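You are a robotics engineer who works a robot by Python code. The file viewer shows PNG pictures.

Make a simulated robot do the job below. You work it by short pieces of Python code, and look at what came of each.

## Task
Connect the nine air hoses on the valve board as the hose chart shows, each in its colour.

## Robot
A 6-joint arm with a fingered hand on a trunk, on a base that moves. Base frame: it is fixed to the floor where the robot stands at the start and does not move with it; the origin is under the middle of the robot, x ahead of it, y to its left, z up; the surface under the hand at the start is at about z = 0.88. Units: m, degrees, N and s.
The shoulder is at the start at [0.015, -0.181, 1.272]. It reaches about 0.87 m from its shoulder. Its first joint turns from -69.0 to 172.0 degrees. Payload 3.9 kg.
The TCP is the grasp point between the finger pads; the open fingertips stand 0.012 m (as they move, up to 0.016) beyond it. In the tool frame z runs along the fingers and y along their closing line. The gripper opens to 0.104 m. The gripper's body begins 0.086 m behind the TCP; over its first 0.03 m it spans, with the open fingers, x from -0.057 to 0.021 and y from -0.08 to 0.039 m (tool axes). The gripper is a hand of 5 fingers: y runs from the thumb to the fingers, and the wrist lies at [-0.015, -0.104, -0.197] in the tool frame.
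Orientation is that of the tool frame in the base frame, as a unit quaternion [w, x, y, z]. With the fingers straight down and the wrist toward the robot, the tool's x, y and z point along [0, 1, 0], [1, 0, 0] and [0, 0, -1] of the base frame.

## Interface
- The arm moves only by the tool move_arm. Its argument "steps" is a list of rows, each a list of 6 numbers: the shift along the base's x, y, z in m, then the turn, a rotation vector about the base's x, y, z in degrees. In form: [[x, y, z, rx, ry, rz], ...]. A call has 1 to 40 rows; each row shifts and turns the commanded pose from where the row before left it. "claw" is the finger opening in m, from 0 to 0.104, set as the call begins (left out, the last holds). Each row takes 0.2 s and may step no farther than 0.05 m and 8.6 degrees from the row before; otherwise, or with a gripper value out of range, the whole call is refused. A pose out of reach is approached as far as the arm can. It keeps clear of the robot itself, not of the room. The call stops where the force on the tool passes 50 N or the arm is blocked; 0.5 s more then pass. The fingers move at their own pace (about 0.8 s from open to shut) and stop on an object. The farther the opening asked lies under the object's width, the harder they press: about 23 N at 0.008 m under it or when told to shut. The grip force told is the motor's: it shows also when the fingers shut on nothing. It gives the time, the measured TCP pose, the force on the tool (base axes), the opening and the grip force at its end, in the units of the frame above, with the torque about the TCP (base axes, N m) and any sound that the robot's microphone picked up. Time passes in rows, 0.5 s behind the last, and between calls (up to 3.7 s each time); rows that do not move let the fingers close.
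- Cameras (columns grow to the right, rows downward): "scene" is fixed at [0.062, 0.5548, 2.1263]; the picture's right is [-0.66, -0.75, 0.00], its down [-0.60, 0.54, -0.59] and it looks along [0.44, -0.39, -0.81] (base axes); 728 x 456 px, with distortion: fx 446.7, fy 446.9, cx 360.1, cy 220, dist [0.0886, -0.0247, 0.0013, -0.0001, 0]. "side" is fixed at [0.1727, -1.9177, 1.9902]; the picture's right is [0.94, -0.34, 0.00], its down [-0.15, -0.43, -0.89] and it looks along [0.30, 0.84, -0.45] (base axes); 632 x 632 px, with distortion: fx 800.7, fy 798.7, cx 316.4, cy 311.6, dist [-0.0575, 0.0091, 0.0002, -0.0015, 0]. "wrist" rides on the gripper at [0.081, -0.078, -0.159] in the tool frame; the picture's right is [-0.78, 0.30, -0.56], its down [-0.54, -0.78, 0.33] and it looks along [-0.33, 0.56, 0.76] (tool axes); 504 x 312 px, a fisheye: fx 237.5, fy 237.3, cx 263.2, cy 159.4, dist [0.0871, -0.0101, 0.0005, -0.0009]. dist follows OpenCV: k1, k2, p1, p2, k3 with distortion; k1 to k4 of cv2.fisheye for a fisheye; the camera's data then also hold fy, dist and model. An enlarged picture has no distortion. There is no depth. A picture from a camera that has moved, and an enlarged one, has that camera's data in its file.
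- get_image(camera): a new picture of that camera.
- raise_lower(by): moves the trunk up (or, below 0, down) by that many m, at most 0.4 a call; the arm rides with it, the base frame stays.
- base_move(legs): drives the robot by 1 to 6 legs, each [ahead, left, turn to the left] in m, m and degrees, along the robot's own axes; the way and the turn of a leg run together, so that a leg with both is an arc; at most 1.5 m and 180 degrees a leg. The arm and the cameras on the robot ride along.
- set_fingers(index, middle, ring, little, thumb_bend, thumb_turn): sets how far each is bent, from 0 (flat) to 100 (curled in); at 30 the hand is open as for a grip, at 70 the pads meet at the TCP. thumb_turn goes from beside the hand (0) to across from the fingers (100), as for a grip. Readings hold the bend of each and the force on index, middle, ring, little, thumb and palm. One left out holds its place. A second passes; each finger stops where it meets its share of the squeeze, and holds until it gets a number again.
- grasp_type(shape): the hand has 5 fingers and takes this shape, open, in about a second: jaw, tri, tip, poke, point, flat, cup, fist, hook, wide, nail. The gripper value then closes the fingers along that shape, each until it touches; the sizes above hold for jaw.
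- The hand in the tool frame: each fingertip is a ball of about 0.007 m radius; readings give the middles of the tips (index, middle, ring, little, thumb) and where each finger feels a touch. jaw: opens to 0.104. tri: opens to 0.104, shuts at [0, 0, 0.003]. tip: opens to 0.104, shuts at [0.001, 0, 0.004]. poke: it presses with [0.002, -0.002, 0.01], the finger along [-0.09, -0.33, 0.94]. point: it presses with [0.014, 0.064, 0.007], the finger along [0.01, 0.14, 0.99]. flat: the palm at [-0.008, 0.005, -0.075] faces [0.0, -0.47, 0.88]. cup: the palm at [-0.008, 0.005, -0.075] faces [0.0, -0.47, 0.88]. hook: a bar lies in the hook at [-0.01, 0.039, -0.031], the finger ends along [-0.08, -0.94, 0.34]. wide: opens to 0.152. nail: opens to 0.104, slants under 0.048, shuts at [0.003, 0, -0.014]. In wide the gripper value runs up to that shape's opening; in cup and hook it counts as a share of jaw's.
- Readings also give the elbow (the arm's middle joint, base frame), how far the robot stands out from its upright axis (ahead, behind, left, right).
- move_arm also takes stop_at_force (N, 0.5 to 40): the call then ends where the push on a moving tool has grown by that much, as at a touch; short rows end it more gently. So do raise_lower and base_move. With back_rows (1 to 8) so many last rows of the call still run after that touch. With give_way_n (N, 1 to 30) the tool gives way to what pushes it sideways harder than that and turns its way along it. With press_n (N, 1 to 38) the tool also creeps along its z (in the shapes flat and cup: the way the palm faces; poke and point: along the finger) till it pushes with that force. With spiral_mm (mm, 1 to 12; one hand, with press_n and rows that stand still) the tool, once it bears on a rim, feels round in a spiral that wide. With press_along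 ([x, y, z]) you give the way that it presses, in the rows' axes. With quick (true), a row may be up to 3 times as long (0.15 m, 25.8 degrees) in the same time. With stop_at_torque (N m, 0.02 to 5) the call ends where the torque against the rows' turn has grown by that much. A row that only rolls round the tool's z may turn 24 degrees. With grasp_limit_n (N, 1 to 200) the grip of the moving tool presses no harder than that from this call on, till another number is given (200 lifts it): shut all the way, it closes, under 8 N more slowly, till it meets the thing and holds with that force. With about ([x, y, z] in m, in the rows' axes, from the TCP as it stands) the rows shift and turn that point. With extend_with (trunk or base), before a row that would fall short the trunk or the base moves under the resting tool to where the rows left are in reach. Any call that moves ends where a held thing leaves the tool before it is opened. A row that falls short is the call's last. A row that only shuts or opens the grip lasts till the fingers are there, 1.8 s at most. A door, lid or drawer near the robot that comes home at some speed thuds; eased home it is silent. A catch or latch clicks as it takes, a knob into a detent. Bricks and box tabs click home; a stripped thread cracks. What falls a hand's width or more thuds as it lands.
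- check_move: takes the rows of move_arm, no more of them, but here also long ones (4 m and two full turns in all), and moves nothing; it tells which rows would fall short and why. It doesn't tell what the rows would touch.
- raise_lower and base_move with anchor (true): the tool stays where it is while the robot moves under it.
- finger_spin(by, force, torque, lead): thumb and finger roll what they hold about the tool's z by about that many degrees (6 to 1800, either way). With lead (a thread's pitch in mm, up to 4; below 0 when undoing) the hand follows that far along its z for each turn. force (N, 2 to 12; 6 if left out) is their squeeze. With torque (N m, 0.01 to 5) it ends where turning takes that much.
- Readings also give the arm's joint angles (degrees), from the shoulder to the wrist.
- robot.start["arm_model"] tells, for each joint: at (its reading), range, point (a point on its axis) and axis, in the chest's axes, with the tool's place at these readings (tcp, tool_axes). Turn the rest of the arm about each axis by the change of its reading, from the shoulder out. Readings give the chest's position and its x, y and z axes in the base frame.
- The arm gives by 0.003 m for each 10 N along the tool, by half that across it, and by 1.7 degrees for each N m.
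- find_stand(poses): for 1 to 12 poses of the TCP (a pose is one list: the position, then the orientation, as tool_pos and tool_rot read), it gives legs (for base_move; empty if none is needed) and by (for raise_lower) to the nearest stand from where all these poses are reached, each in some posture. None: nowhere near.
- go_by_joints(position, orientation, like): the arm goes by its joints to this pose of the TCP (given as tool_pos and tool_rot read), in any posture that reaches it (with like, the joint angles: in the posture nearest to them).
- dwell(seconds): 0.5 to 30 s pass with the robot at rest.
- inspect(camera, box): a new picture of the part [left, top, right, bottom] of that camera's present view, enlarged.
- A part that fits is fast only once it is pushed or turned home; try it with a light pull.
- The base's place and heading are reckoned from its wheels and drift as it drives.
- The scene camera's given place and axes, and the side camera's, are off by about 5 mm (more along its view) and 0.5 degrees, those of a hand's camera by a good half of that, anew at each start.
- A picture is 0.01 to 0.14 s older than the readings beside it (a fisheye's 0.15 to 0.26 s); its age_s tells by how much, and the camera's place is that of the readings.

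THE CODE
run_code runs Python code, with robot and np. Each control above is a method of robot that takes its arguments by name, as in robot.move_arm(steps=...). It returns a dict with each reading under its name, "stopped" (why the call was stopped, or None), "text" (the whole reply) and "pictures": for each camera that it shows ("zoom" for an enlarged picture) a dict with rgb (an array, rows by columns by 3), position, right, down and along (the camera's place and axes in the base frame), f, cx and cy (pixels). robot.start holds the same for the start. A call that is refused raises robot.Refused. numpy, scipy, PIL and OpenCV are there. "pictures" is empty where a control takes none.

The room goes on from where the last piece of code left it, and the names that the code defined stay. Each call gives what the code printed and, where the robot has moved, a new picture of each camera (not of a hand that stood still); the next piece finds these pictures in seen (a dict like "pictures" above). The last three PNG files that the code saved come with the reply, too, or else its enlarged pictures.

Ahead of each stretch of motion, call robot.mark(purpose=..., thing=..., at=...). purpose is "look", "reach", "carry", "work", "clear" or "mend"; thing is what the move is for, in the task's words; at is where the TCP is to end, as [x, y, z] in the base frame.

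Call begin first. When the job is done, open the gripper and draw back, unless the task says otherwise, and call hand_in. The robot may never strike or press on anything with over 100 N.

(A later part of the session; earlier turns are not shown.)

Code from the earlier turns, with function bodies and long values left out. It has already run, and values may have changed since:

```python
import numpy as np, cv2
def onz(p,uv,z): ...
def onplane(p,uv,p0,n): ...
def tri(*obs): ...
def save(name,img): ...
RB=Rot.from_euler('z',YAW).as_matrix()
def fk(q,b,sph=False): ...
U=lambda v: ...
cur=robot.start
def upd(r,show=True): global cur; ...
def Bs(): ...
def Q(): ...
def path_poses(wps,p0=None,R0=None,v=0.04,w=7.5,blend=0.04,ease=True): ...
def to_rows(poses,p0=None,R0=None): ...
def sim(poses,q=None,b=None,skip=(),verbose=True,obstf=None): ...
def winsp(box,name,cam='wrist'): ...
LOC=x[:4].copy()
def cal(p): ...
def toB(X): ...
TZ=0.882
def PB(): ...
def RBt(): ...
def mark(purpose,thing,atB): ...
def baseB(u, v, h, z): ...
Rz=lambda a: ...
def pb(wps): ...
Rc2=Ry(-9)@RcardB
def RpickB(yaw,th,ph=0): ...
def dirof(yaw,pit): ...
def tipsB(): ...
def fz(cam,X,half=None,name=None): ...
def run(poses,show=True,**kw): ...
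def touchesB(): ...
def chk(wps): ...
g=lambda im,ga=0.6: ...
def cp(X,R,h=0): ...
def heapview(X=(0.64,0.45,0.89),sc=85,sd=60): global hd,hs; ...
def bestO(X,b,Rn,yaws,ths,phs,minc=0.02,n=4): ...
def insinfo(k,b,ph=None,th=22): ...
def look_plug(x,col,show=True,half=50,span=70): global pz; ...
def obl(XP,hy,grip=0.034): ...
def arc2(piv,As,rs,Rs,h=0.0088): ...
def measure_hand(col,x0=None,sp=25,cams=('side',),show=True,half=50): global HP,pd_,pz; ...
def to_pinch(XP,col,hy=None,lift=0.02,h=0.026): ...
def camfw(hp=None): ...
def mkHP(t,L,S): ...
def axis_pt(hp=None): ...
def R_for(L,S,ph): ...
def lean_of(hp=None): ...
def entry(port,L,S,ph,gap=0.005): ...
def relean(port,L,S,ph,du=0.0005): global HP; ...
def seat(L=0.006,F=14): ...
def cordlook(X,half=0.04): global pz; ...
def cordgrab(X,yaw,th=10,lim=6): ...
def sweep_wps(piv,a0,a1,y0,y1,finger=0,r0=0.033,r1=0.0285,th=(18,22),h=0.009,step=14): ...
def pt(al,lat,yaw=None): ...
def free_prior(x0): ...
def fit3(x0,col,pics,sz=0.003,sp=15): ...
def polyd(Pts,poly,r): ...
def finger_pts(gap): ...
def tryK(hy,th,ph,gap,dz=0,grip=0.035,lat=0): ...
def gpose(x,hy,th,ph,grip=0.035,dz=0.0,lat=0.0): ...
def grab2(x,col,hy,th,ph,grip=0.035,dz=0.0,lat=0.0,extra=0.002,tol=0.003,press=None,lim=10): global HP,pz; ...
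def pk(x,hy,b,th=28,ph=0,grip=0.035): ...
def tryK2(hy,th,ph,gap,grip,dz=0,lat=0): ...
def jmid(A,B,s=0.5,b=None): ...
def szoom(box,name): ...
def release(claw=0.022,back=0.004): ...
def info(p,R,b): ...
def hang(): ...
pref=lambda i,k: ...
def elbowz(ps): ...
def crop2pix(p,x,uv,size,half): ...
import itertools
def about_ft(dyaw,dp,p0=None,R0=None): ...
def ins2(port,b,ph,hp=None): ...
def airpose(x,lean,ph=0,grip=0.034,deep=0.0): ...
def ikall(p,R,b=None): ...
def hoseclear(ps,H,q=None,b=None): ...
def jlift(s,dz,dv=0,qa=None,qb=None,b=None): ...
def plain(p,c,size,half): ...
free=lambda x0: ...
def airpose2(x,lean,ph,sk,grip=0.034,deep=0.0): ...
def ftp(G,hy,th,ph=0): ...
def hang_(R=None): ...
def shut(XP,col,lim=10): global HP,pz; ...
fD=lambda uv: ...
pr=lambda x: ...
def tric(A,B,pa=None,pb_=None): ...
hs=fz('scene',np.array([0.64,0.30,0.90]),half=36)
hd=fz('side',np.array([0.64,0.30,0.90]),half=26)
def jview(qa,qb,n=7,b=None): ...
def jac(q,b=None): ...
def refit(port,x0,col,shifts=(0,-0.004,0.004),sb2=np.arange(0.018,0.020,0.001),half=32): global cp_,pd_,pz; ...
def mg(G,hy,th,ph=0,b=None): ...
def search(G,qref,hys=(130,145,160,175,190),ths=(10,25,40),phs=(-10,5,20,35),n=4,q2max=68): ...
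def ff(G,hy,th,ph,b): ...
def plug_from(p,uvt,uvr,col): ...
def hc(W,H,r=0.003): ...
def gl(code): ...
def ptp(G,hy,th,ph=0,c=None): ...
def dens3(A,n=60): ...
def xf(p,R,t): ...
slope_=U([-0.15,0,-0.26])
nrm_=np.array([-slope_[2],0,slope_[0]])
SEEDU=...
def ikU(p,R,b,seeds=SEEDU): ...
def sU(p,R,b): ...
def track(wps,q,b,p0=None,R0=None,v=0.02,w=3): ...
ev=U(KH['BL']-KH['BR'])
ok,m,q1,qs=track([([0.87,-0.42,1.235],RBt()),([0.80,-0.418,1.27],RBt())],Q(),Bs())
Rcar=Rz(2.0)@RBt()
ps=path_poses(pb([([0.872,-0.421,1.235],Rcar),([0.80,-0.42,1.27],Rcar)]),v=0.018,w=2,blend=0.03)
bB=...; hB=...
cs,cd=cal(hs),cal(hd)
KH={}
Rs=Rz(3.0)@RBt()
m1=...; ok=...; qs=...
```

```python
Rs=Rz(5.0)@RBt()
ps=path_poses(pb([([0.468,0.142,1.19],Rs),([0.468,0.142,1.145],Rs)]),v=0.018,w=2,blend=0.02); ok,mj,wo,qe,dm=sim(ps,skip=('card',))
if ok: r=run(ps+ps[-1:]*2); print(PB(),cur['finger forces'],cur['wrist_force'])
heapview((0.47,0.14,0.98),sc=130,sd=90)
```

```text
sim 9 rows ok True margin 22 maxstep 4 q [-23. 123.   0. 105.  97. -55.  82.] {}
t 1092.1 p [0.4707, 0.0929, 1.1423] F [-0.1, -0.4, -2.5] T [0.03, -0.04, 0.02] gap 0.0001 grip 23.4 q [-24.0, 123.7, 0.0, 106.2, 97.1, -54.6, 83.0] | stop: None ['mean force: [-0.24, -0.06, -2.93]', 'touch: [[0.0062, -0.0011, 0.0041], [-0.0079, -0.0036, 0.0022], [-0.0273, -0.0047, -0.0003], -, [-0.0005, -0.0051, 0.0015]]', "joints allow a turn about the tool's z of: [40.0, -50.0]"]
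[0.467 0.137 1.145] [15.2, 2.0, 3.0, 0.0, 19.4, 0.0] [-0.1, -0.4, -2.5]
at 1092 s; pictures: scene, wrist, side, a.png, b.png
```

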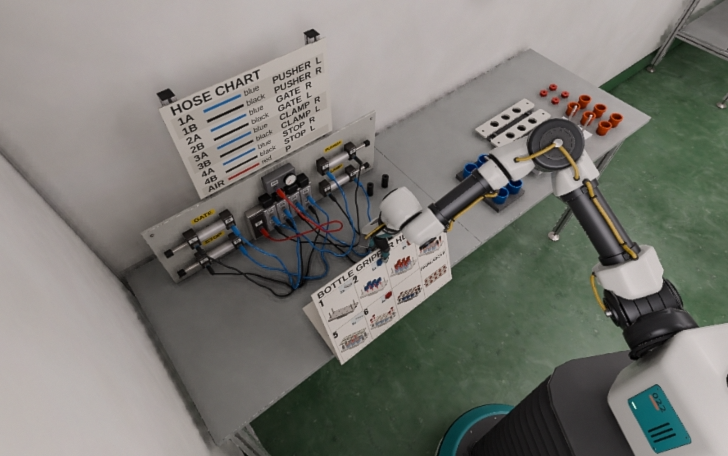

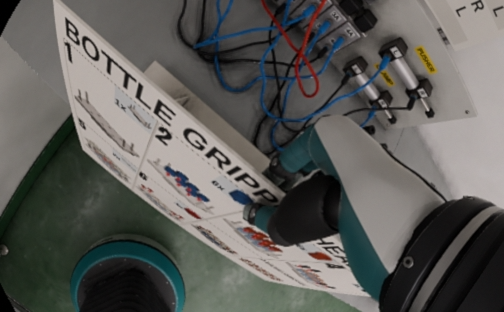

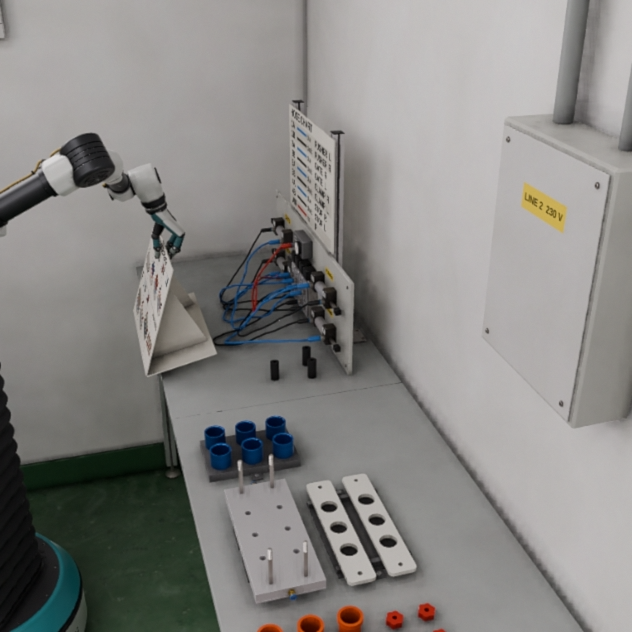

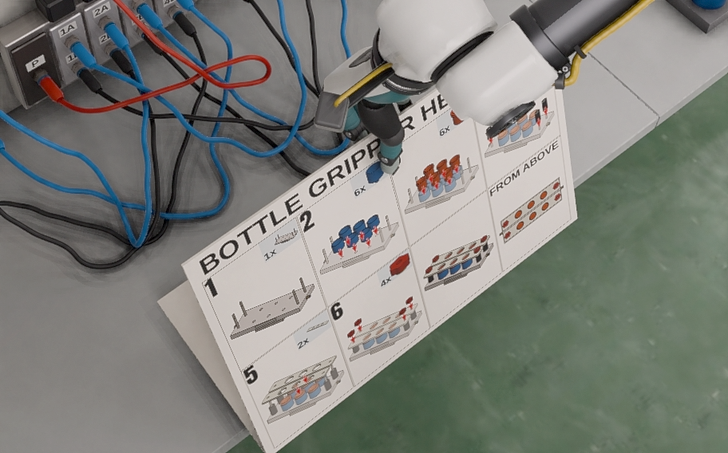

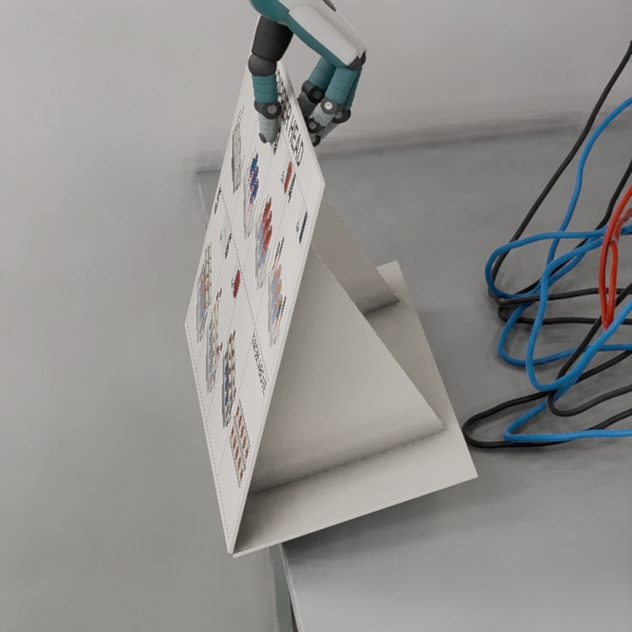

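```python
cs,cd=cal(hs),cal(hd); KH={}
for n_,u1,u2 in [('BR',(577,218),(233,555)),('RL',(158,301),(398,261))]:
    KH[n_],e=tri((cs,u1),(cd,u2)); print(n_,KH[n_].round(4),round(e,4))
RRc=onz(cd,(478,477),KH['BR'][2]+0.036); BLc=onz(cd,(185,325),KH['RL'][2]-0.034); print('RR',RRc.round(4),'BL',BLc.round(4),'grip',PB().round(4))
print('front mid',((BLc+KH['BR'])/2).round(4),'rear mid',((RRc+KH['RL'])/2).round(4))
```

```text
BR [ 0.37  -0.078  0.902] 0.0017
RL [0.559 0.342 0.927] 0.0008
RR [ 0.558 -0.076  0.939] BL [0.371 0.337 0.893] grip [0.467 0.137 1.145]
front mid [0.37  0.13  0.898] rear mid [0.559 0.133 0.933]
at 1092 s; pictures: none, as the robot has not moved
```

```python
p=PB(); vv=p[1]+0.014; E_=np.array([0.42,0,0.884]); rel=np.array([p[0]-E_[0],0,1.126-E_[2]]); r_=np.linalg.norm(rel); a0=np.degrees(np.arctan2(rel[2],rel[0]))
arc=[([p[0],vv,1.135],Rs)]+[([E_[0]+r_*np.cos(np.radians(a0-d_)),vv,E_[2]+r_*np.sin(np.radians(a0-d_))],Rs) for d_ in (0,3.6,7.2,10.9)]
print([np.round(w_[0],3) for w_ in arc])
ps=path_poses(pb(arc),v=0.008,w=2,blend=0.004); ok,mj,wo,qe,dm=sim(ps,skip=('card',))
if ok: r=run(ps+ps[-1:]*2,stop_at_force=9); print(PB(),cur['finger forces'],cur['wrist_force'])
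heapview((0.47,0.14,0.98),sc=130,sd=90)
```

```text
[array([0.467, 0.151, 1.135]), array([0.467, 0.151, 1.126]), array([0.482, 0.151, 1.123]), array([0.497, 0.151, 1.118]), array([0.512, 0.151, 1.113])]
  sim 11 rows ok True margin 17 maxstep 2 q [-37. 130.   0.  93. 108. -44.  73.] {}
t 1095.8 p [0.5176, 0.1038, 1.1124] F [0.9, -0.2, -0.5] T [0.14, 0.08, 0.05] gap 0.0001 grip 23.0 q [-38.6, 132.4, 0.0, 92.1, 110.5, -43.6, 72.5] | stop: None ['mean force: [0.67, 0.11, -0.05]', 'touch: [[0.006, -0.0011, 0.0041], [-0.0107, -0.0036, 0.0025], [-0.0273, -0.0041, -0.0004], [-0.0423, -0.0033, -0.0135], [0.0002, -0.0044, 0.0024]]', "joints allow a turn about the tool's z of: [30.0, -30.0]"]
[0.513 0.152 1.115] [14.2, 1.0, 4.7, 1.4, 21.1, 0.0] [0.9, -0.2, -0.5]
at 1096 s; pictures: scene, wrist, side, a.png, b.png
```

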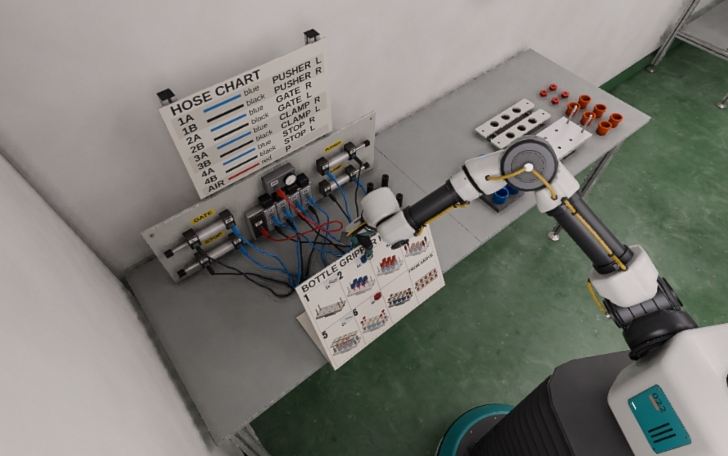

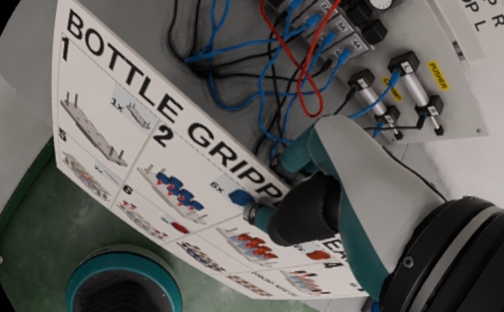

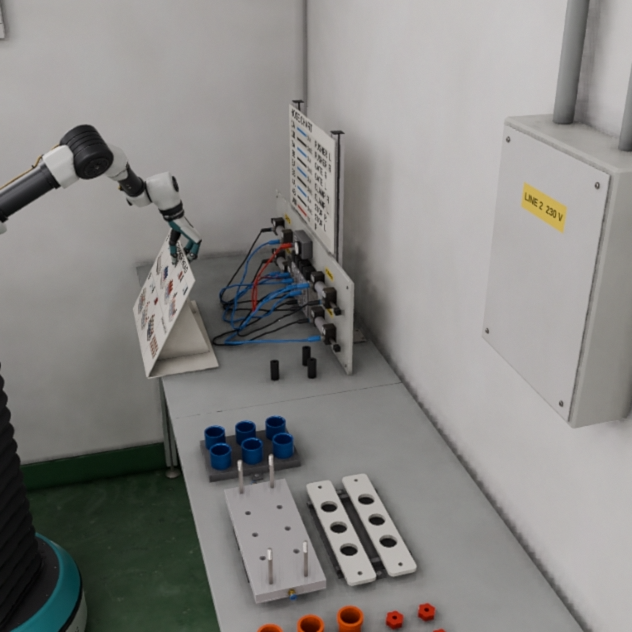

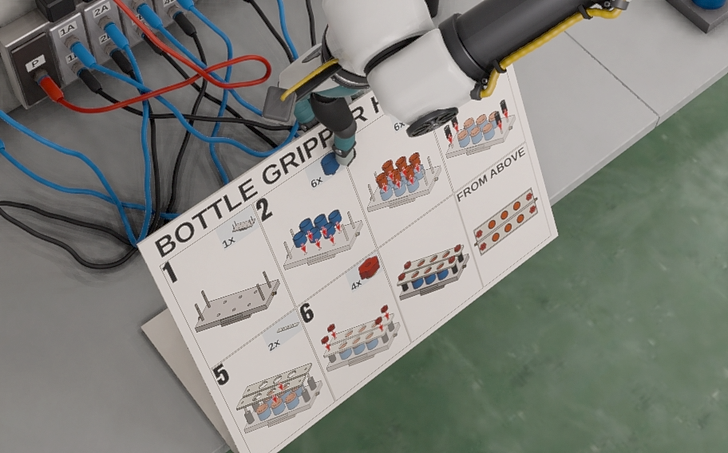

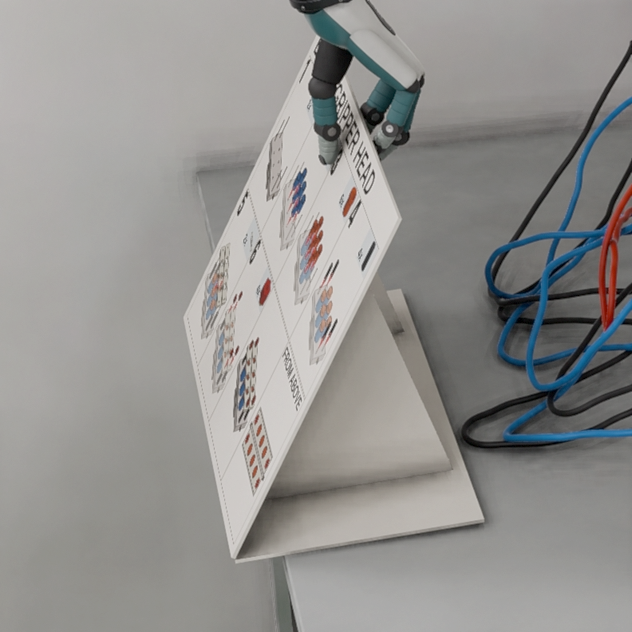

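```python
cs,cd=cal(hs),cal(hd)
print('BR',tri((cs,(558,236)),(cd,(235,560))),'RL',tri((cs,(140,327)),(cd,(401,289))),'TL',tri((cs,(137,244)),(cd,(319,38))))
p=PB(); Rp=RpickB(92,0,21)
w=[(p+[0.008,0,0.03],Rs),(p+[0.010,0,0.058],Rs),(p+[-0.01,0,0.075],Rs),([0.41,0.155,1.19],Rp),([0.328,0.155,1.183],Rp)]
ps=path_poses(pb(w),v=0.022,w=3,blend=0.012); ok,mj,wo,qe,dm=sim(ps,skip=('card',)); print(robot.check_move(steps=to_rows(ps))['text'][:120])
ok2,m2,q2,qs=track([([0.51,0.155,1.183],Rp)],qe,Bs()); print(ok2,m2)
if ok and ok2:
    mark('clear','let go of the tent card',[0.328,0.155,1.183])
    upd(robot.move_arm(steps=[[0]*6],claw=0.045))
    r=run(ps); print(PB())
heapview((0.47,0.14,0.98),sc=130,sd=90)
```

```text
BR (array([ 0.372, -0.055,  0.884]), np.float64(0.0016700305543626847)) RL (array([0.563, 0.366, 0.888]), np.float64(0.00038562638699810237)) TL (array([0.515, 0.363, 1.138]), np.float64(0.005867022926724857))
  sim 13 rows ok True margin 12 maxstep 6 q [ -9. 128.   0. 132.  95. -61. 107.] {}
every row is in reach
fingertips at the last pose, as now bent (base frame): [[0.335, 0.128, 1.174], [0.335, 0.111, 1.17
True 13.42690030846228
t 1097.1 p [0.5195, 0.1028, 1.1105] F [0.6, 0.0, -0.7] T [-0.02, -0.02, -0.01] gap 0.0431 grip 0.1 q [-38.6, 132.3, 0.0, 92.4, 109.8, -43.6, 73.1] | stop: None ['mean force: [0.26, 0.18, 0.34]', "joints allow a turn about the tool's z of: [30.0, -30.0]"]
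t 1101.1 p [0.3313, 0.122, 1.18] F [0.2, 0.5, -0.2] T [-0.03, -0.04, 0.0] gap 0.0436 grip 0.1 q [-12.0, 132.6, 0.0, 131.6, 97.2, -56.8, 107.6] | stop: None ["joints allow a turn about the tool's z of: [10.0, -20.0]"]
[0.326 0.155 1.182]
at 1101 s; pictures: scene, wrist, side, a.png, b.png
```

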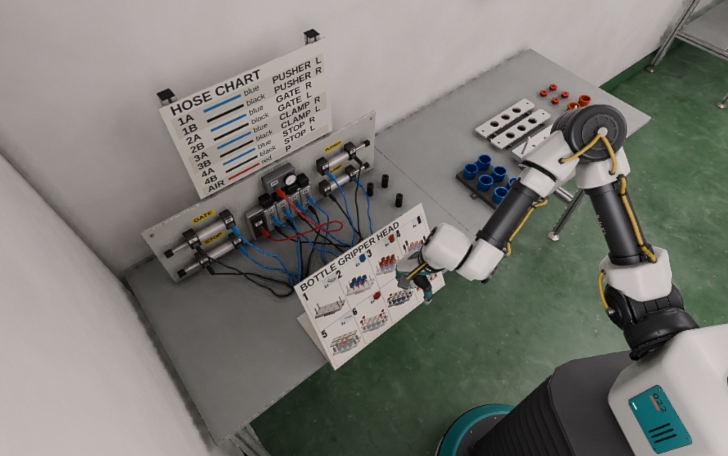

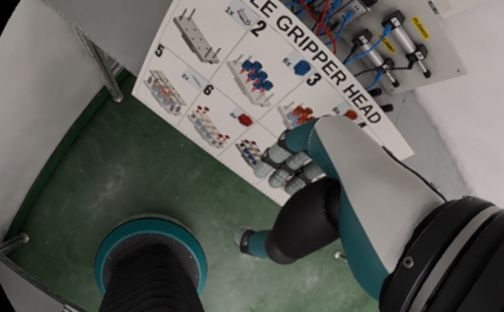

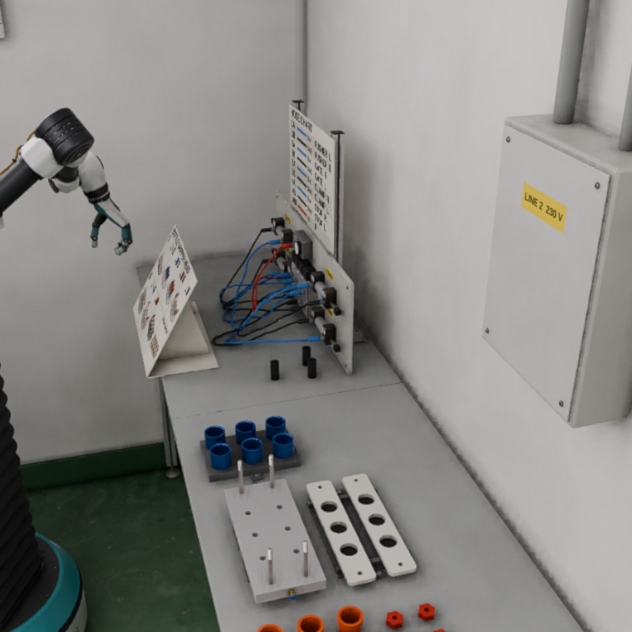

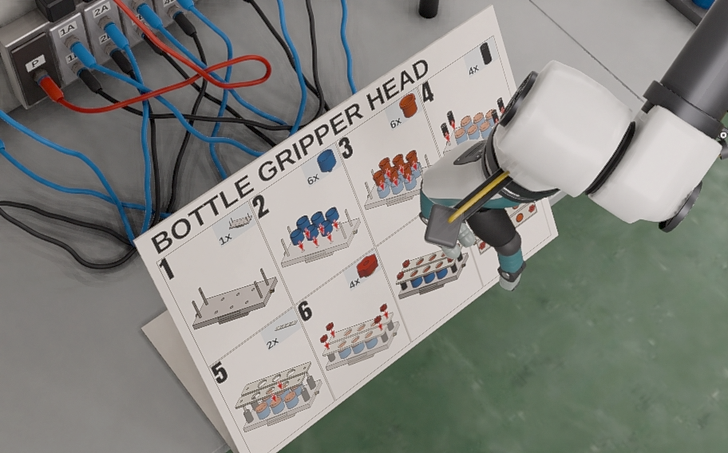

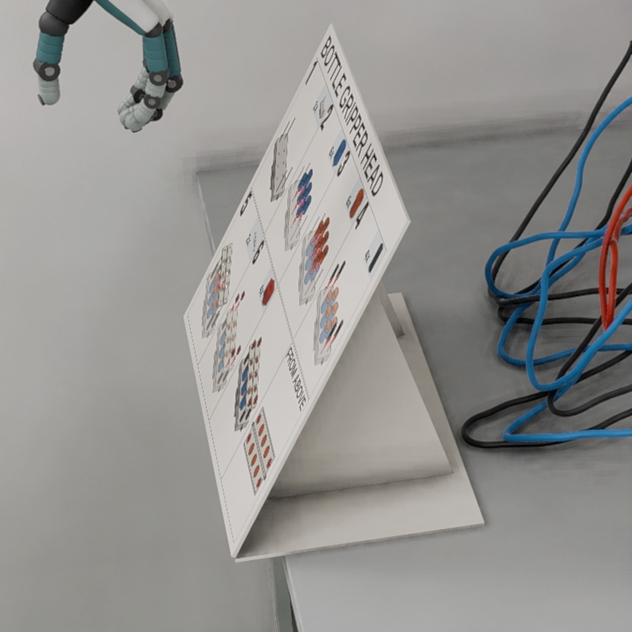

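```python
mark('work','tent card, slide it back to its place',[0.48,0.16,0.914])
r=upd(robot.raise_lower(by=-0.24)); print(PB(),Q(),Bs())
ps=path_poses(pb([([0.332,0.158,0.915],Rp),([0.36,0.158,0.913],Rp),([0.415,0.157,0.913],Rp)]),v=0.008,w=3,blend=0.004); ok,mj,wo,qe,dm=sim(ps,skip=('card',)); print(robot.check_move(steps=to_rows(ps))['text'][:60])
if ok: r=run(ps,claw=0.004,stop_at_force=12); print(PB(),touchesB(),cur['finger forces'])
heapview((0.55,0.14,0.96),sc=130,sd=90)
```

```text
t 1104.8 p [0.3309, 0.1218, 0.9425] F [-0.6, 0.4, -0.4] T [0.01, 0.0, 0.0] gap 0.0435 grip 0.0 q [11.8, 110.4, 0.0, 139.4, 90.0, -81.2, 109.2] | stop: None []
[0.325 0.154 0.945] [ 11.8 110.4   0.  139.4  90.  -81.2 109.2] [-0.1667, 0.0055, 56.4, 1.1035]
  sim 16 rows ok True margin 12 maxstep 2 q [-19. 124.   0. 116.  94. -57.  95.] {'table': (0.036, 15, 18)}
every row is in reach
fingertips at the last pose, as now be
t 1109.9 p [0.4199, 0.1207, 0.9093] F [-4.4, -0.4, 3.0] T [-0.03, -0.18, -0.03] gap 0.0025 grip 0.1 q [2.4, 107.0, 0.0, 123.8, 83.6, -76.1, 96.9] | stop: None ['touch: [-, [-0.0129, 0.0461, -0.0292], -, -, -]', "joints allow a turn about the tool's z of: [40.0, 0.0]"]
[0.414 0.161 0.912] [None, array([0.468, 0.149, 0.922]), None, None, None] [0.0, 6.0, 0.0, 0.0, 0.0, 0.0]
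at 1110 s; pictures: scene, wrist, side, a.png, b.png
```

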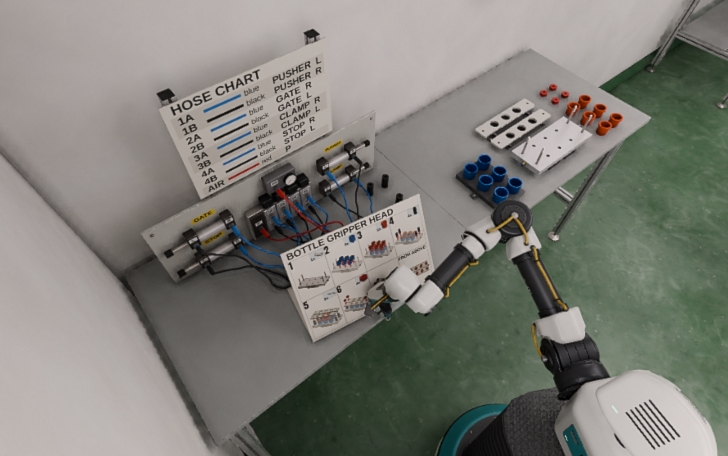

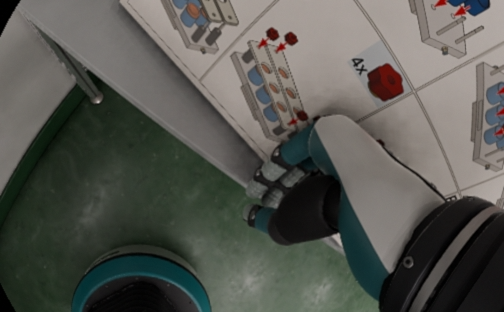

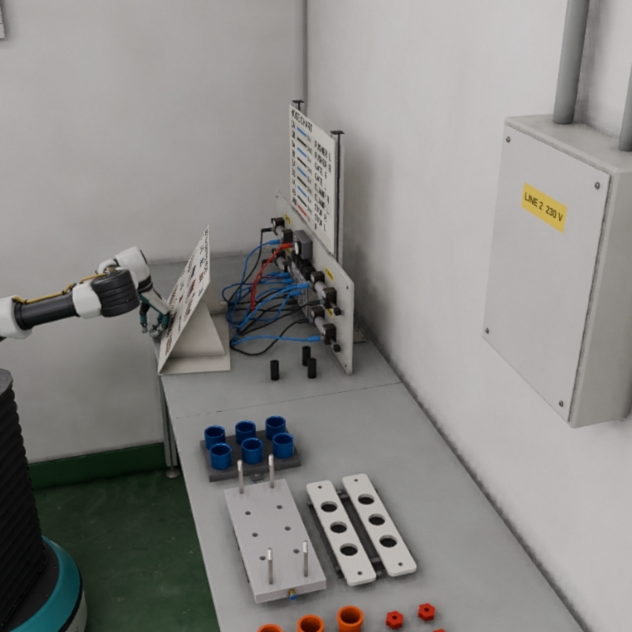

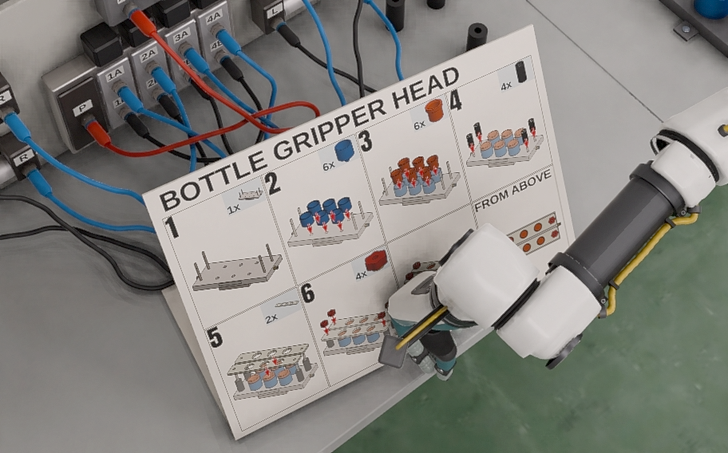

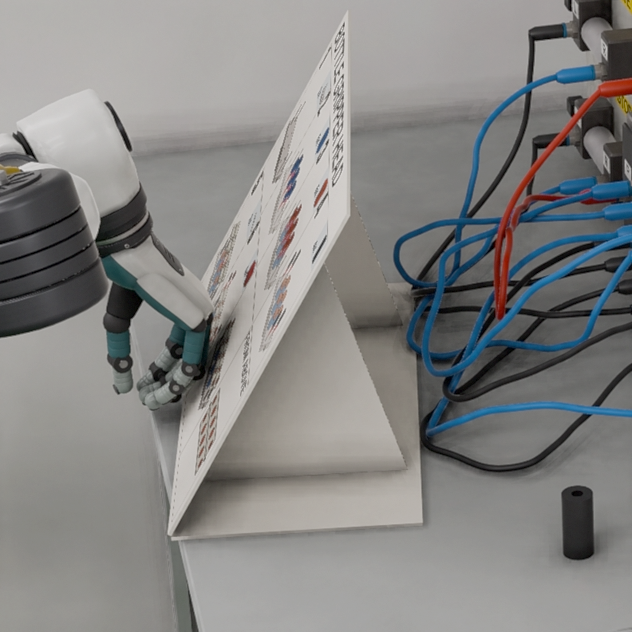

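```python
cs,cd=cal(hs),cal(hd); KH={}
KH['TL'],e=tri((cs,(142,195)),(cd,(346,11))); print(KH['TL'].round(4),e)
KH['TR'],e=tri((cs,(531,25)),(cd,(349,213))); print(KH['TR'].round(4),e)
print('BL',onz(cs,(236,440),0.884).round(4),'BR',onz(cd,(171,540),0.884).round(4),'RR',onz(cd,(423,524),0.884).round(4))
ev=KH['TL']-KH['TR']; print('top mid',((KH['TL']+KH['TR'])/2).round(4),'yaw',np.degrees(np.arctan2(-ev[0],ev[1])))
print('black',[onz(cd,a_,0.886).round(3) for a_ in [(425,430),(450,455),(500,468),(540,455)]])
pw=winsp([0,0,504,312],'k3'); save('c.png',g(fz('side',np.array([0.72,0.05,0.93]),half=60)['rgb'],0.7))
```

```text
[0.619 0.343 1.146] 0.0011338789626180149
[ 0.55  -0.07   1.147] 0.0009917728016694037
BL [0.472 0.367 0.884] BR [ 0.403 -0.048  0.884] RR [ 0.59  -0.079  0.884]
top mid [0.584 0.137 1.146] yaw -9.503563178282693
black [array([0.619, 0.062, 0.886]), array([0.631, 0.016, 0.886]), array([ 0.664, -0.015,  0.886]), array([ 0.7  , -0.004,  0.886])]
at 1110 s; pictures: c.png
```

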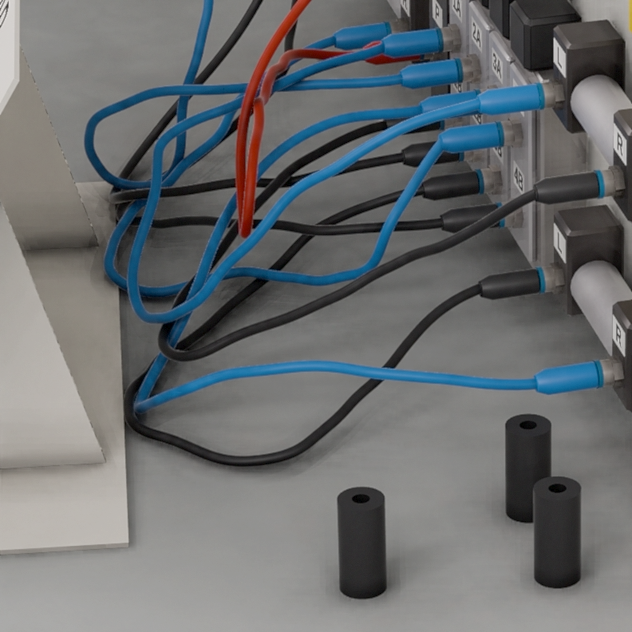

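```python
for hy,ph_ in [(92,21),(88,21),(84,21),(96,21),(92,25),(88,17)]:
    Rq=RpickB(hy,0,ph_); ok,m,q2,qs=track([([0.395,0.15,0.914],Rq),([0.392,0.105,0.914],Rq),([0.49,0.105,0.913],Rq)],Q(),Bs(),v=0.008)
    print(hy,ph_,ok,round(m),None if qs is None else (qs[:,1].min().round(),qs[:,1].max().round()))
print(Q(),Bs(),hang_())
```

```text
92 21 False -1 None
88 21 False -1 None
84 21 False -1 None
96 21 False -1 None
92 25 False -1 None
88 17 False -1 None
[  2.4 107.    0.  123.8  83.6 -76.1  96.9] [-0.1668, 0.0054, 56.4, 1.1035] [92.2  0.4 20.8]
at 1110 s; pictures: none, as the robot has not moved
```

```python
hB=Bs()[2]+LOC[2]; leg=[float(x_) for x_ in np.r_[(Rz(-hB)@np.array([-0.018,-0.062,0]))[:2],0]]
r=upd(robot.base_move(legs=[leg])); print(PB(),touchesB())
p=PB()
ps=path_poses(pb([([p[0]+0.052,p[1]+0.004,0.913],Rp)]),v=0.008,w=3); ok,mj,wo,qe,dm=sim(ps,skip=('card',)); txt=robot.check_move(steps=to_rows(ps))['text']; print(txt[:60])
if ok and txt.startswith('every'): r=run(ps,stop_at_force=12); print(PB(),touchesB(),cur['finger forces'])
heapview((0.60,0.14,0.98),sc=130,sd=90)
```

```text
t 1111.4 p [0.3996, 0.0617, 0.9077] F [-0.2, 0.2, 1.0] T [-0.05, -0.03, -0.03] gap 0.003 grip 0.1 q [2.2, 107.3, 0.0, 123.7, 83.6, -75.8, 96.8] | stop: None ['touch: [-, [-0.0119, 0.046, -0.0291], -, -, -]']
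[0.399 0.1   0.91 ] [None, array([0.453, 0.09 , 0.921]), None, None, None]
  sim 8 rows ok True margin 16 maxstep 2 q [-27. 131.   0. 102. 105. -51.  82.] {'table': (0.033, 0, 18)}
every row is in reach
fingertips at the last pose, as now be
t 1114.0 p [0.4492, 0.0623, 0.9111] F [-3.8, 1.1, 1.8] T [-0.03, -0.1, -0.07] gap 0.0034 grip 0.1 q [-6.0, 116.9, 0.0, 112.3, 91.3, -64.3, 88.8] | stop: None ['touch: [-, [-0.0126, 0.0469, -0.0289], -, -, -]', "joints allow a turn about the tool's z of: [50.0, -20.0]"]
[0.448 0.105 0.913] [None, array([0.503, 0.094, 0.924]), None, None, None] [0.0, 4.7, 0.0, 0.0, 0.0, 0.0]
at 1114 s; pictures: scene, wrist, side, a.png, b.png
```

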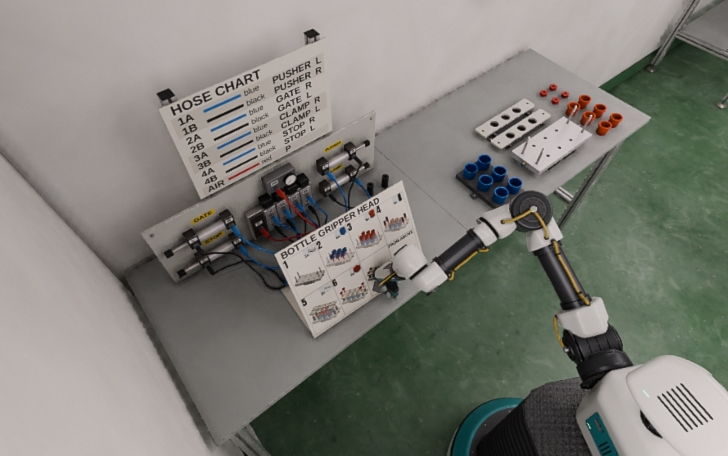

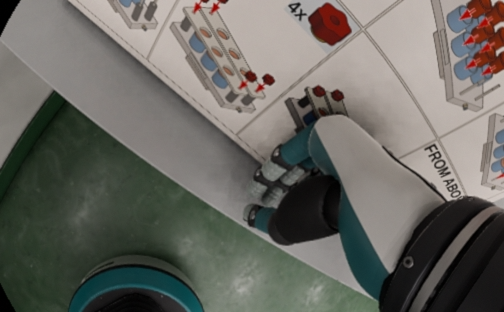

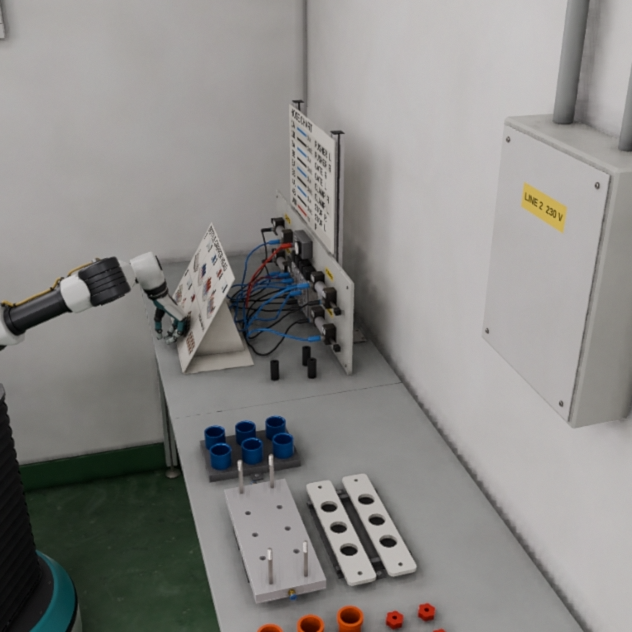

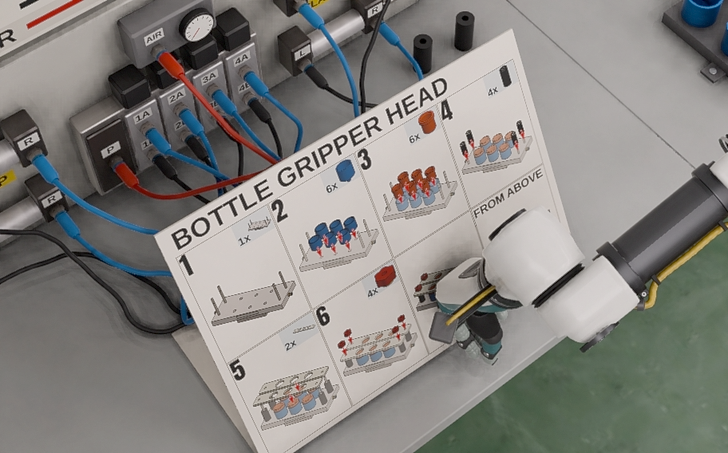

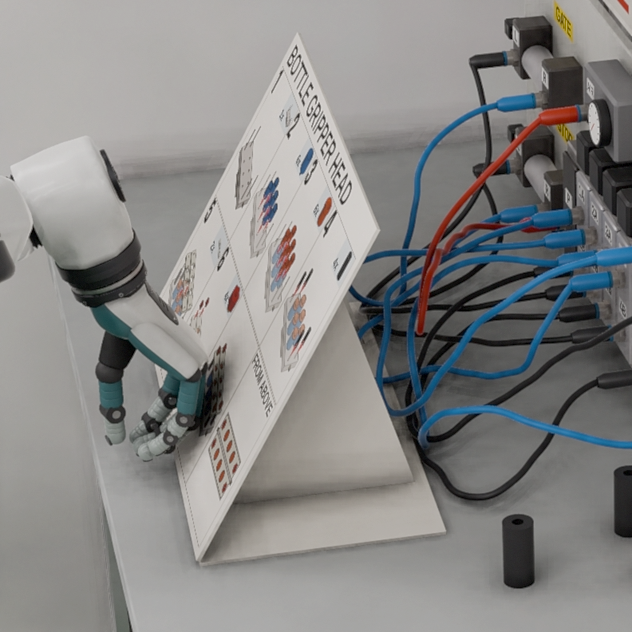

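```python
def cardpose(uTL,uTR):
    cs,cd=cal(hs),cal(hd)
    TL,e1=tri((cs,uTL[0]),(cd,uTL[1])); TR,e2=tri((cs,uTR[0]),(cd,uTR[1])); ev=TL-TR; yaw=np.degrees(np.arctan2(-ev[0],ev[1])); tm=(TL+TR)/2
    d_=dirof(yaw,0); print('TL',TL.round(4),'TR',TR.round(4),round(e1,4),round(e2,4),'yaw %.1f'%yaw)
    for nm,o_,o0 in (('top mid',0,0.675),('front mid',-0.15,0.525),('rear mid',0.04,0.715)):
        X_=tm+o_*d_; print('  ',nm,X_[:2].round(4),'off mm',((X_[:2]-[o0,0.146])*1000).round(0),round(np.linalg.norm(X_[:2]-[o0,0.146])*1000))
cardpose(((155,235),(297,32)),((512,29),(380,231)))
cd=cal(hd); print('black',[onz(cd,a_,0.886).round(3) for a_ in [(425,460),(445,485),(480,497),(520,475)]])
```

```text
TL [0.629 0.353 1.147] TR [ 0.617 -0.067  1.145] 0.0002 0.0009 yaw -1.7
   top mid [0.623 0.143] off mm [-52.  -3.] 52
   front mid [0.473 0.147] off mm [-52.   1.] 52
   rear mid [0.663 0.142] off mm [-52.  -4.] 53
black [array([0.665, 0.046, 0.886]), array([0.672, 0.002, 0.886]), array([ 0.694, -0.025,  0.886]), array([0.733, 0.001, 0.886])]
at 1114 s; pictures: none, as the robot has not moved
```

```python
p=PB()
ps=path_poses(pb([([p[0]+0.034,p[1],0.913],Rp)]),v=0.007,w=3); ok,mj,wo,qe,dm=sim(ps,skip=('card',)); txt=robot.check_move(steps=to_rows(ps))['text']; print(txt[:60])
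if ok and txt.startswith('every'): r=run(ps,stop_at_force=9); print(PB(),touchesB(),cur['finger forces'])
heapview((0.60,0.14,0.98),sc=130,sd=90)
```

```text
sim 6 rows ok True margin 14 maxstep 2 q [-32. 133.   0.  93. 113. -49.  74.] {'table': (0.036, 5, 18)}
every row is in reach
fingertips at the last pose, as now be
t 1116.1 p [0.4847, 0.0587, 0.9127] F [-5.1, -1.8, 3.7] T [-0.01, -0.23, -0.14] gap 0.0029 grip 0.1 q [-12.0, 122.0, 0.0, 103.6, 98.3, -58.5, 81.7] | stop: None ['touch: [-, [-0.0122, 0.0459, -0.0294], -, -, -]', "joints allow a turn about the tool's z of: [50.0, -60.0]"]
[0.484 0.104 0.915] [None, array([0.538, 0.094, 0.926]), None, None, None] [0.1, 6.3, 0.1, 0.0, 0.0, 0.1]
at 1116 s; pictures: scene, wrist, side, a.png, b.png
```

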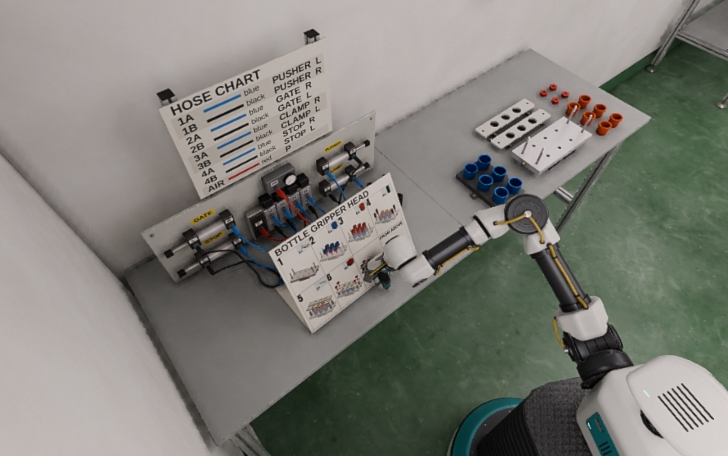

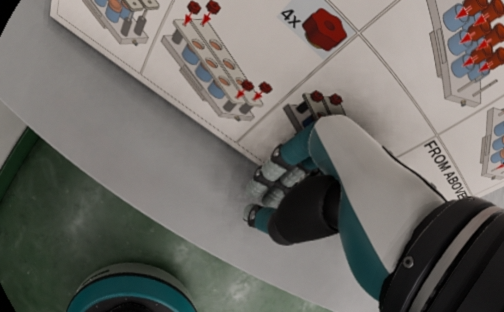

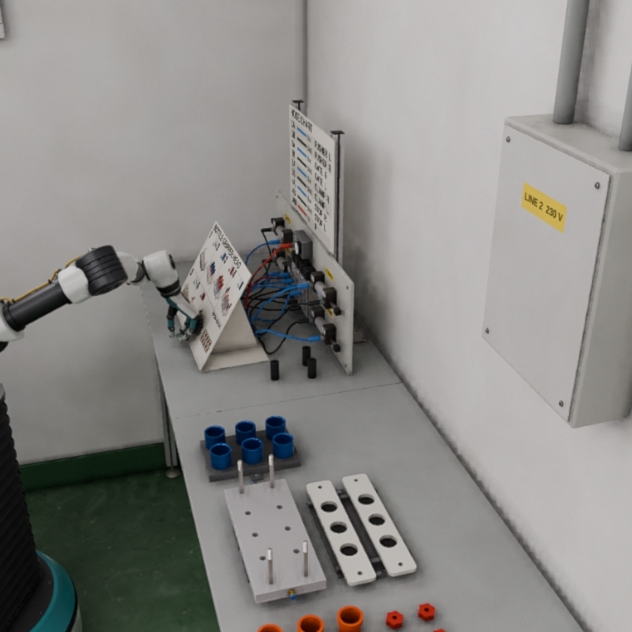

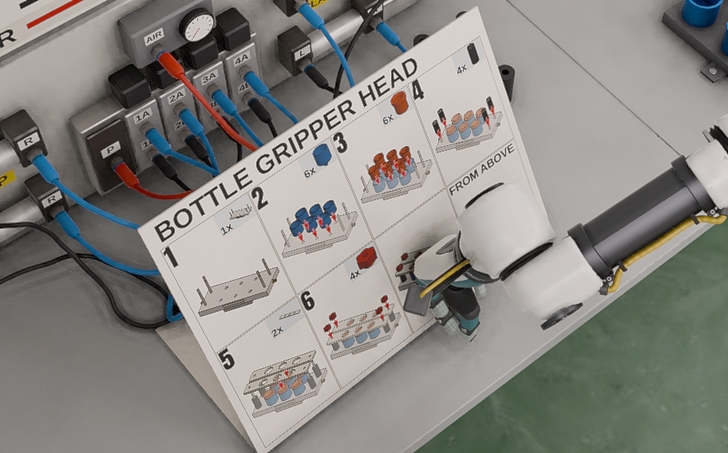

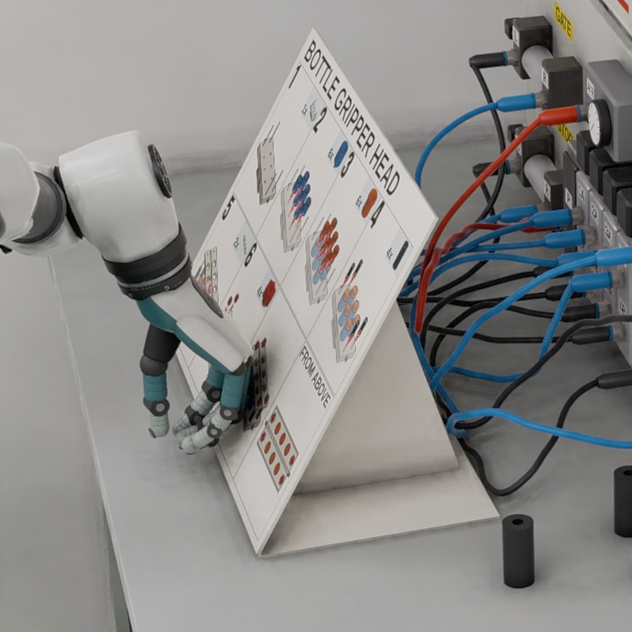

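```python
cardpose(((138,230),(312,28)),((477,6),(439,220)))
mark('clear','draw back from the tent card',[0.42,0.105,0.93])
p=PB(); a=path_poses(pb([([p[0]-0.016,p[1],p[2]+0.002],Rp)]),v=0.005,ease=False); b=path_poses(pb([([0.42,0.108,0.935],Rp)]),p0=a[-1][0],R0=a[-1][1],v=0.015,ease=False)
ps=a+b; ok,mj,wo,qe,dm=sim(ps,skip=('card',))
if ok: r=run(ps+ps[-1:]); print(PB(),touchesB())
heapview((0.60,0.14,0.98),sc=130,sd=90)
```

```text
TL [0.643 0.362 1.146] TR [ 0.662 -0.059  1.145] 0.0003 0.0006 yaw 2.6
   top mid [0.653 0.151] off mm [-22.   5.] 23
   front mid [0.503 0.145] off mm [-22.  -1.] 22
   rear mid [0.693 0.153] off mm [-22.   7.] 23
  sim 8 rows ok True margin 14 maxstep 3 q [-22. 131.   0. 108. 104. -54.  87.] {'table': (0.038, 0, 18)}
t 1118.7 p [0.4211, 0.063, 0.9312] F [0.3, -0.4, 0.1] T [-0.03, -0.01, -0.01] gap 0.0033 grip 0.1 q [-0.4, 116.3, 0.0, 117.9, 91.8, -69.1, 91.9] | stop: None ["joints allow a turn about the tool's z of: [40.0, -10.0]"]
[0.42  0.103 0.933] []
at 1119 s; pictures: scene, wrist, side, a.png, b.png
```

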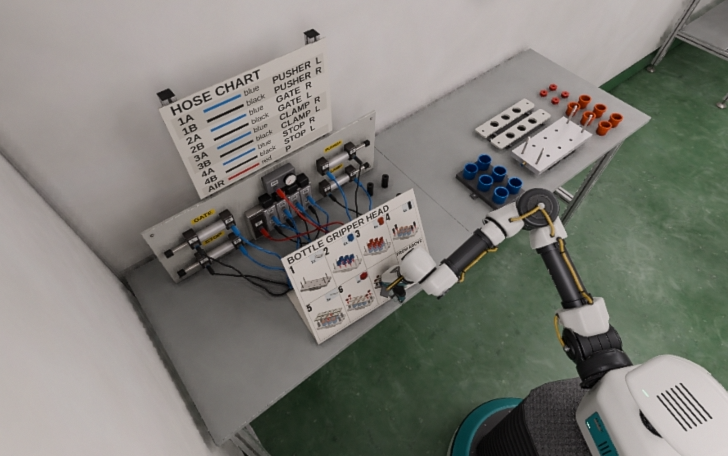

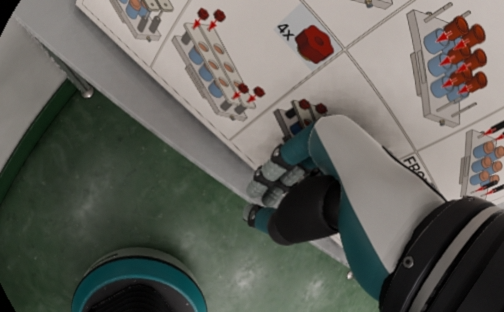

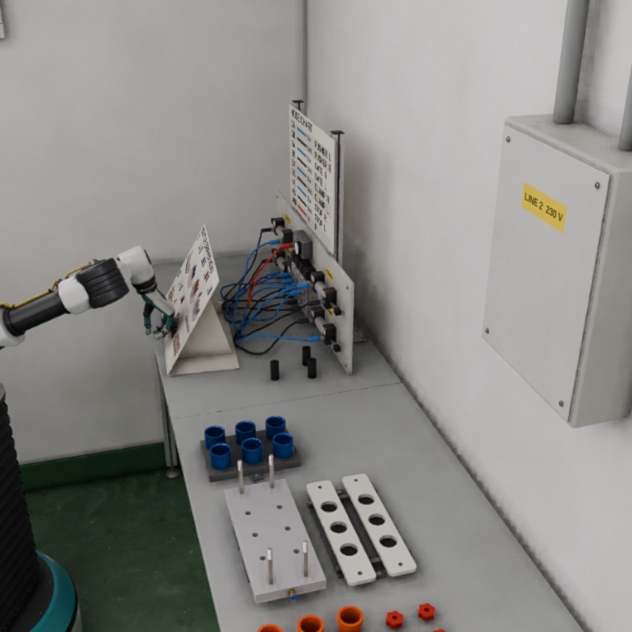

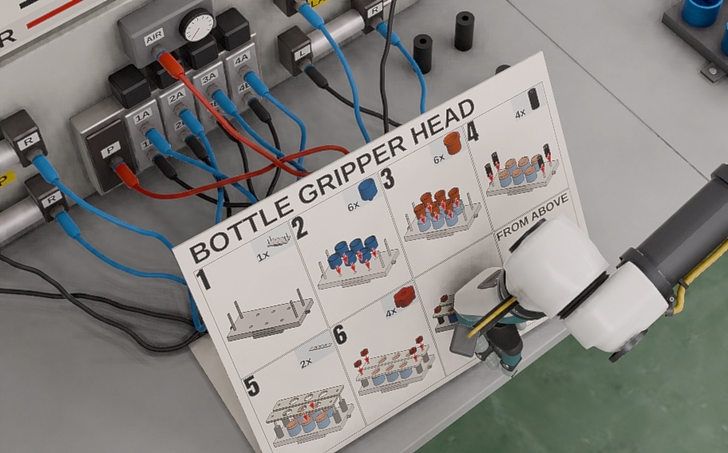

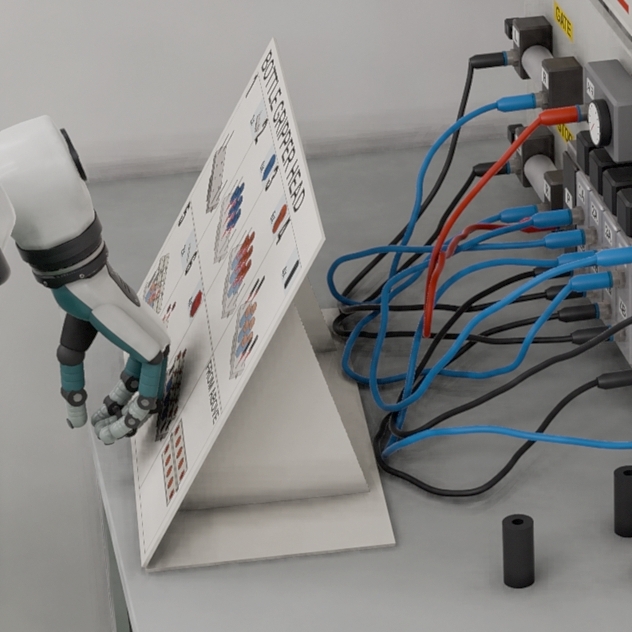

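```python
cardpose(((174,248),(273,38)),((542,52),(325,240)))
cs,cd=cal(hs),cal(hd)
TL,_=tri((cs,(174,248)),(cd,(273,38))); TR,_=tri((cs,(542,52)),(cd,(325,240))); tm=(TL+TR)/2; ev=TL-TR; yawc=np.degrees(np.arctan2(-ev[0],ev[1]))
print('thumb',tri((cs,(512,368)),(cd,(78,418))),tipsB()[4].round(4),'base',toB([Bs()[0],Bs()[1],0]),Bs()[2]+LOC[2])
pg2=tm+Rz(yawc)@(slope_*0.04+nrm_*0.002+np.array([0,0.003,0])); Rg=Rz(yawc)@Rc2; print(pg2)
for bb in itertools.product([-0.10,-0.06,-0.02],[-0.01,0.02,0.05],[61.3]):
    b=baseB(*bb,1.346); s_=[q for q in ikU(pg2+[-0.05,0,0.09],Rg,b,SEEDU[1:3]) if q[1]>90]
    if not s_: print(bb,'none'); continue
    Rn=Rz(3.5)@Rc2
    ok,m1,q1,qs=track([(pg2+[0.01,0,0.07],Rg),(pg2,Rg),(pg2+[-0.045,0,0.025],Rg),([0.592,0.149,1.137],Rn),([0.635,0.149,1.115],Rn),([0.645,0.149,1.19],Rn),([0.52,0.149,1.26],Rn)],s_[0],b)
    print(bb,ok,round(m1),None if qs is None else (qs[:,1].min().round(),qs[:,1].max().round(),qs[:,3].max().round()))
```

```text
TL [0.607 0.346 1.147] TR [ 0.575 -0.071  1.145] 0.0002 0.0011 yaw -4.4
   top mid [0.591 0.138] off mm [-84.  -8.] 84
   front mid [0.442 0.149] off mm [-83.   3.] 84
   rear mid [0.631 0.135] off mm [-84. -11.] 85
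thumb (array([0.396, 0.104, 0.934]), np.float64(0.0014751207170020533)) [0.409 0.103 0.934] base [-0.183 -0.064  0.002] 61.49219906802115
[0.573 0.142 1.11 ]
(-0.1, -0.01, 61.3) True 8 (np.float64(126.0), np.float64(139.0), np.float64(103.0))
(-0.1, 0.02, 61.3) True 14 (np.float64(114.0), np.float64(133.0), np.float64(107.0))
(-0.1, 0.05, 61.3) True 20 (np.float64(90.0), np.float64(127.0), np.float64(109.0))
(-0.06, -0.01, 61.3) True 12 (np.float64(122.0), np.float64(135.0), np.float64(113.0))
(-0.06, 0.02, 61.3) True 19 (np.float64(106.0), np.float64(128.0), np.float64(116.0))
(-0.06, 0.05, 61.3) none
(-0.02, -0.01, 61.3) True 12 (np.float64(120.0), np.float64(135.0), np.float64(121.0))
(-0.02, 0.02, 61.3) True 20 (np.float64(96.0), np.float64(122.0), np.float64(124.0))
(-0.02, 0.05, 61.3) none
at 1119 s; pictures: none, as the robot has not moved
```

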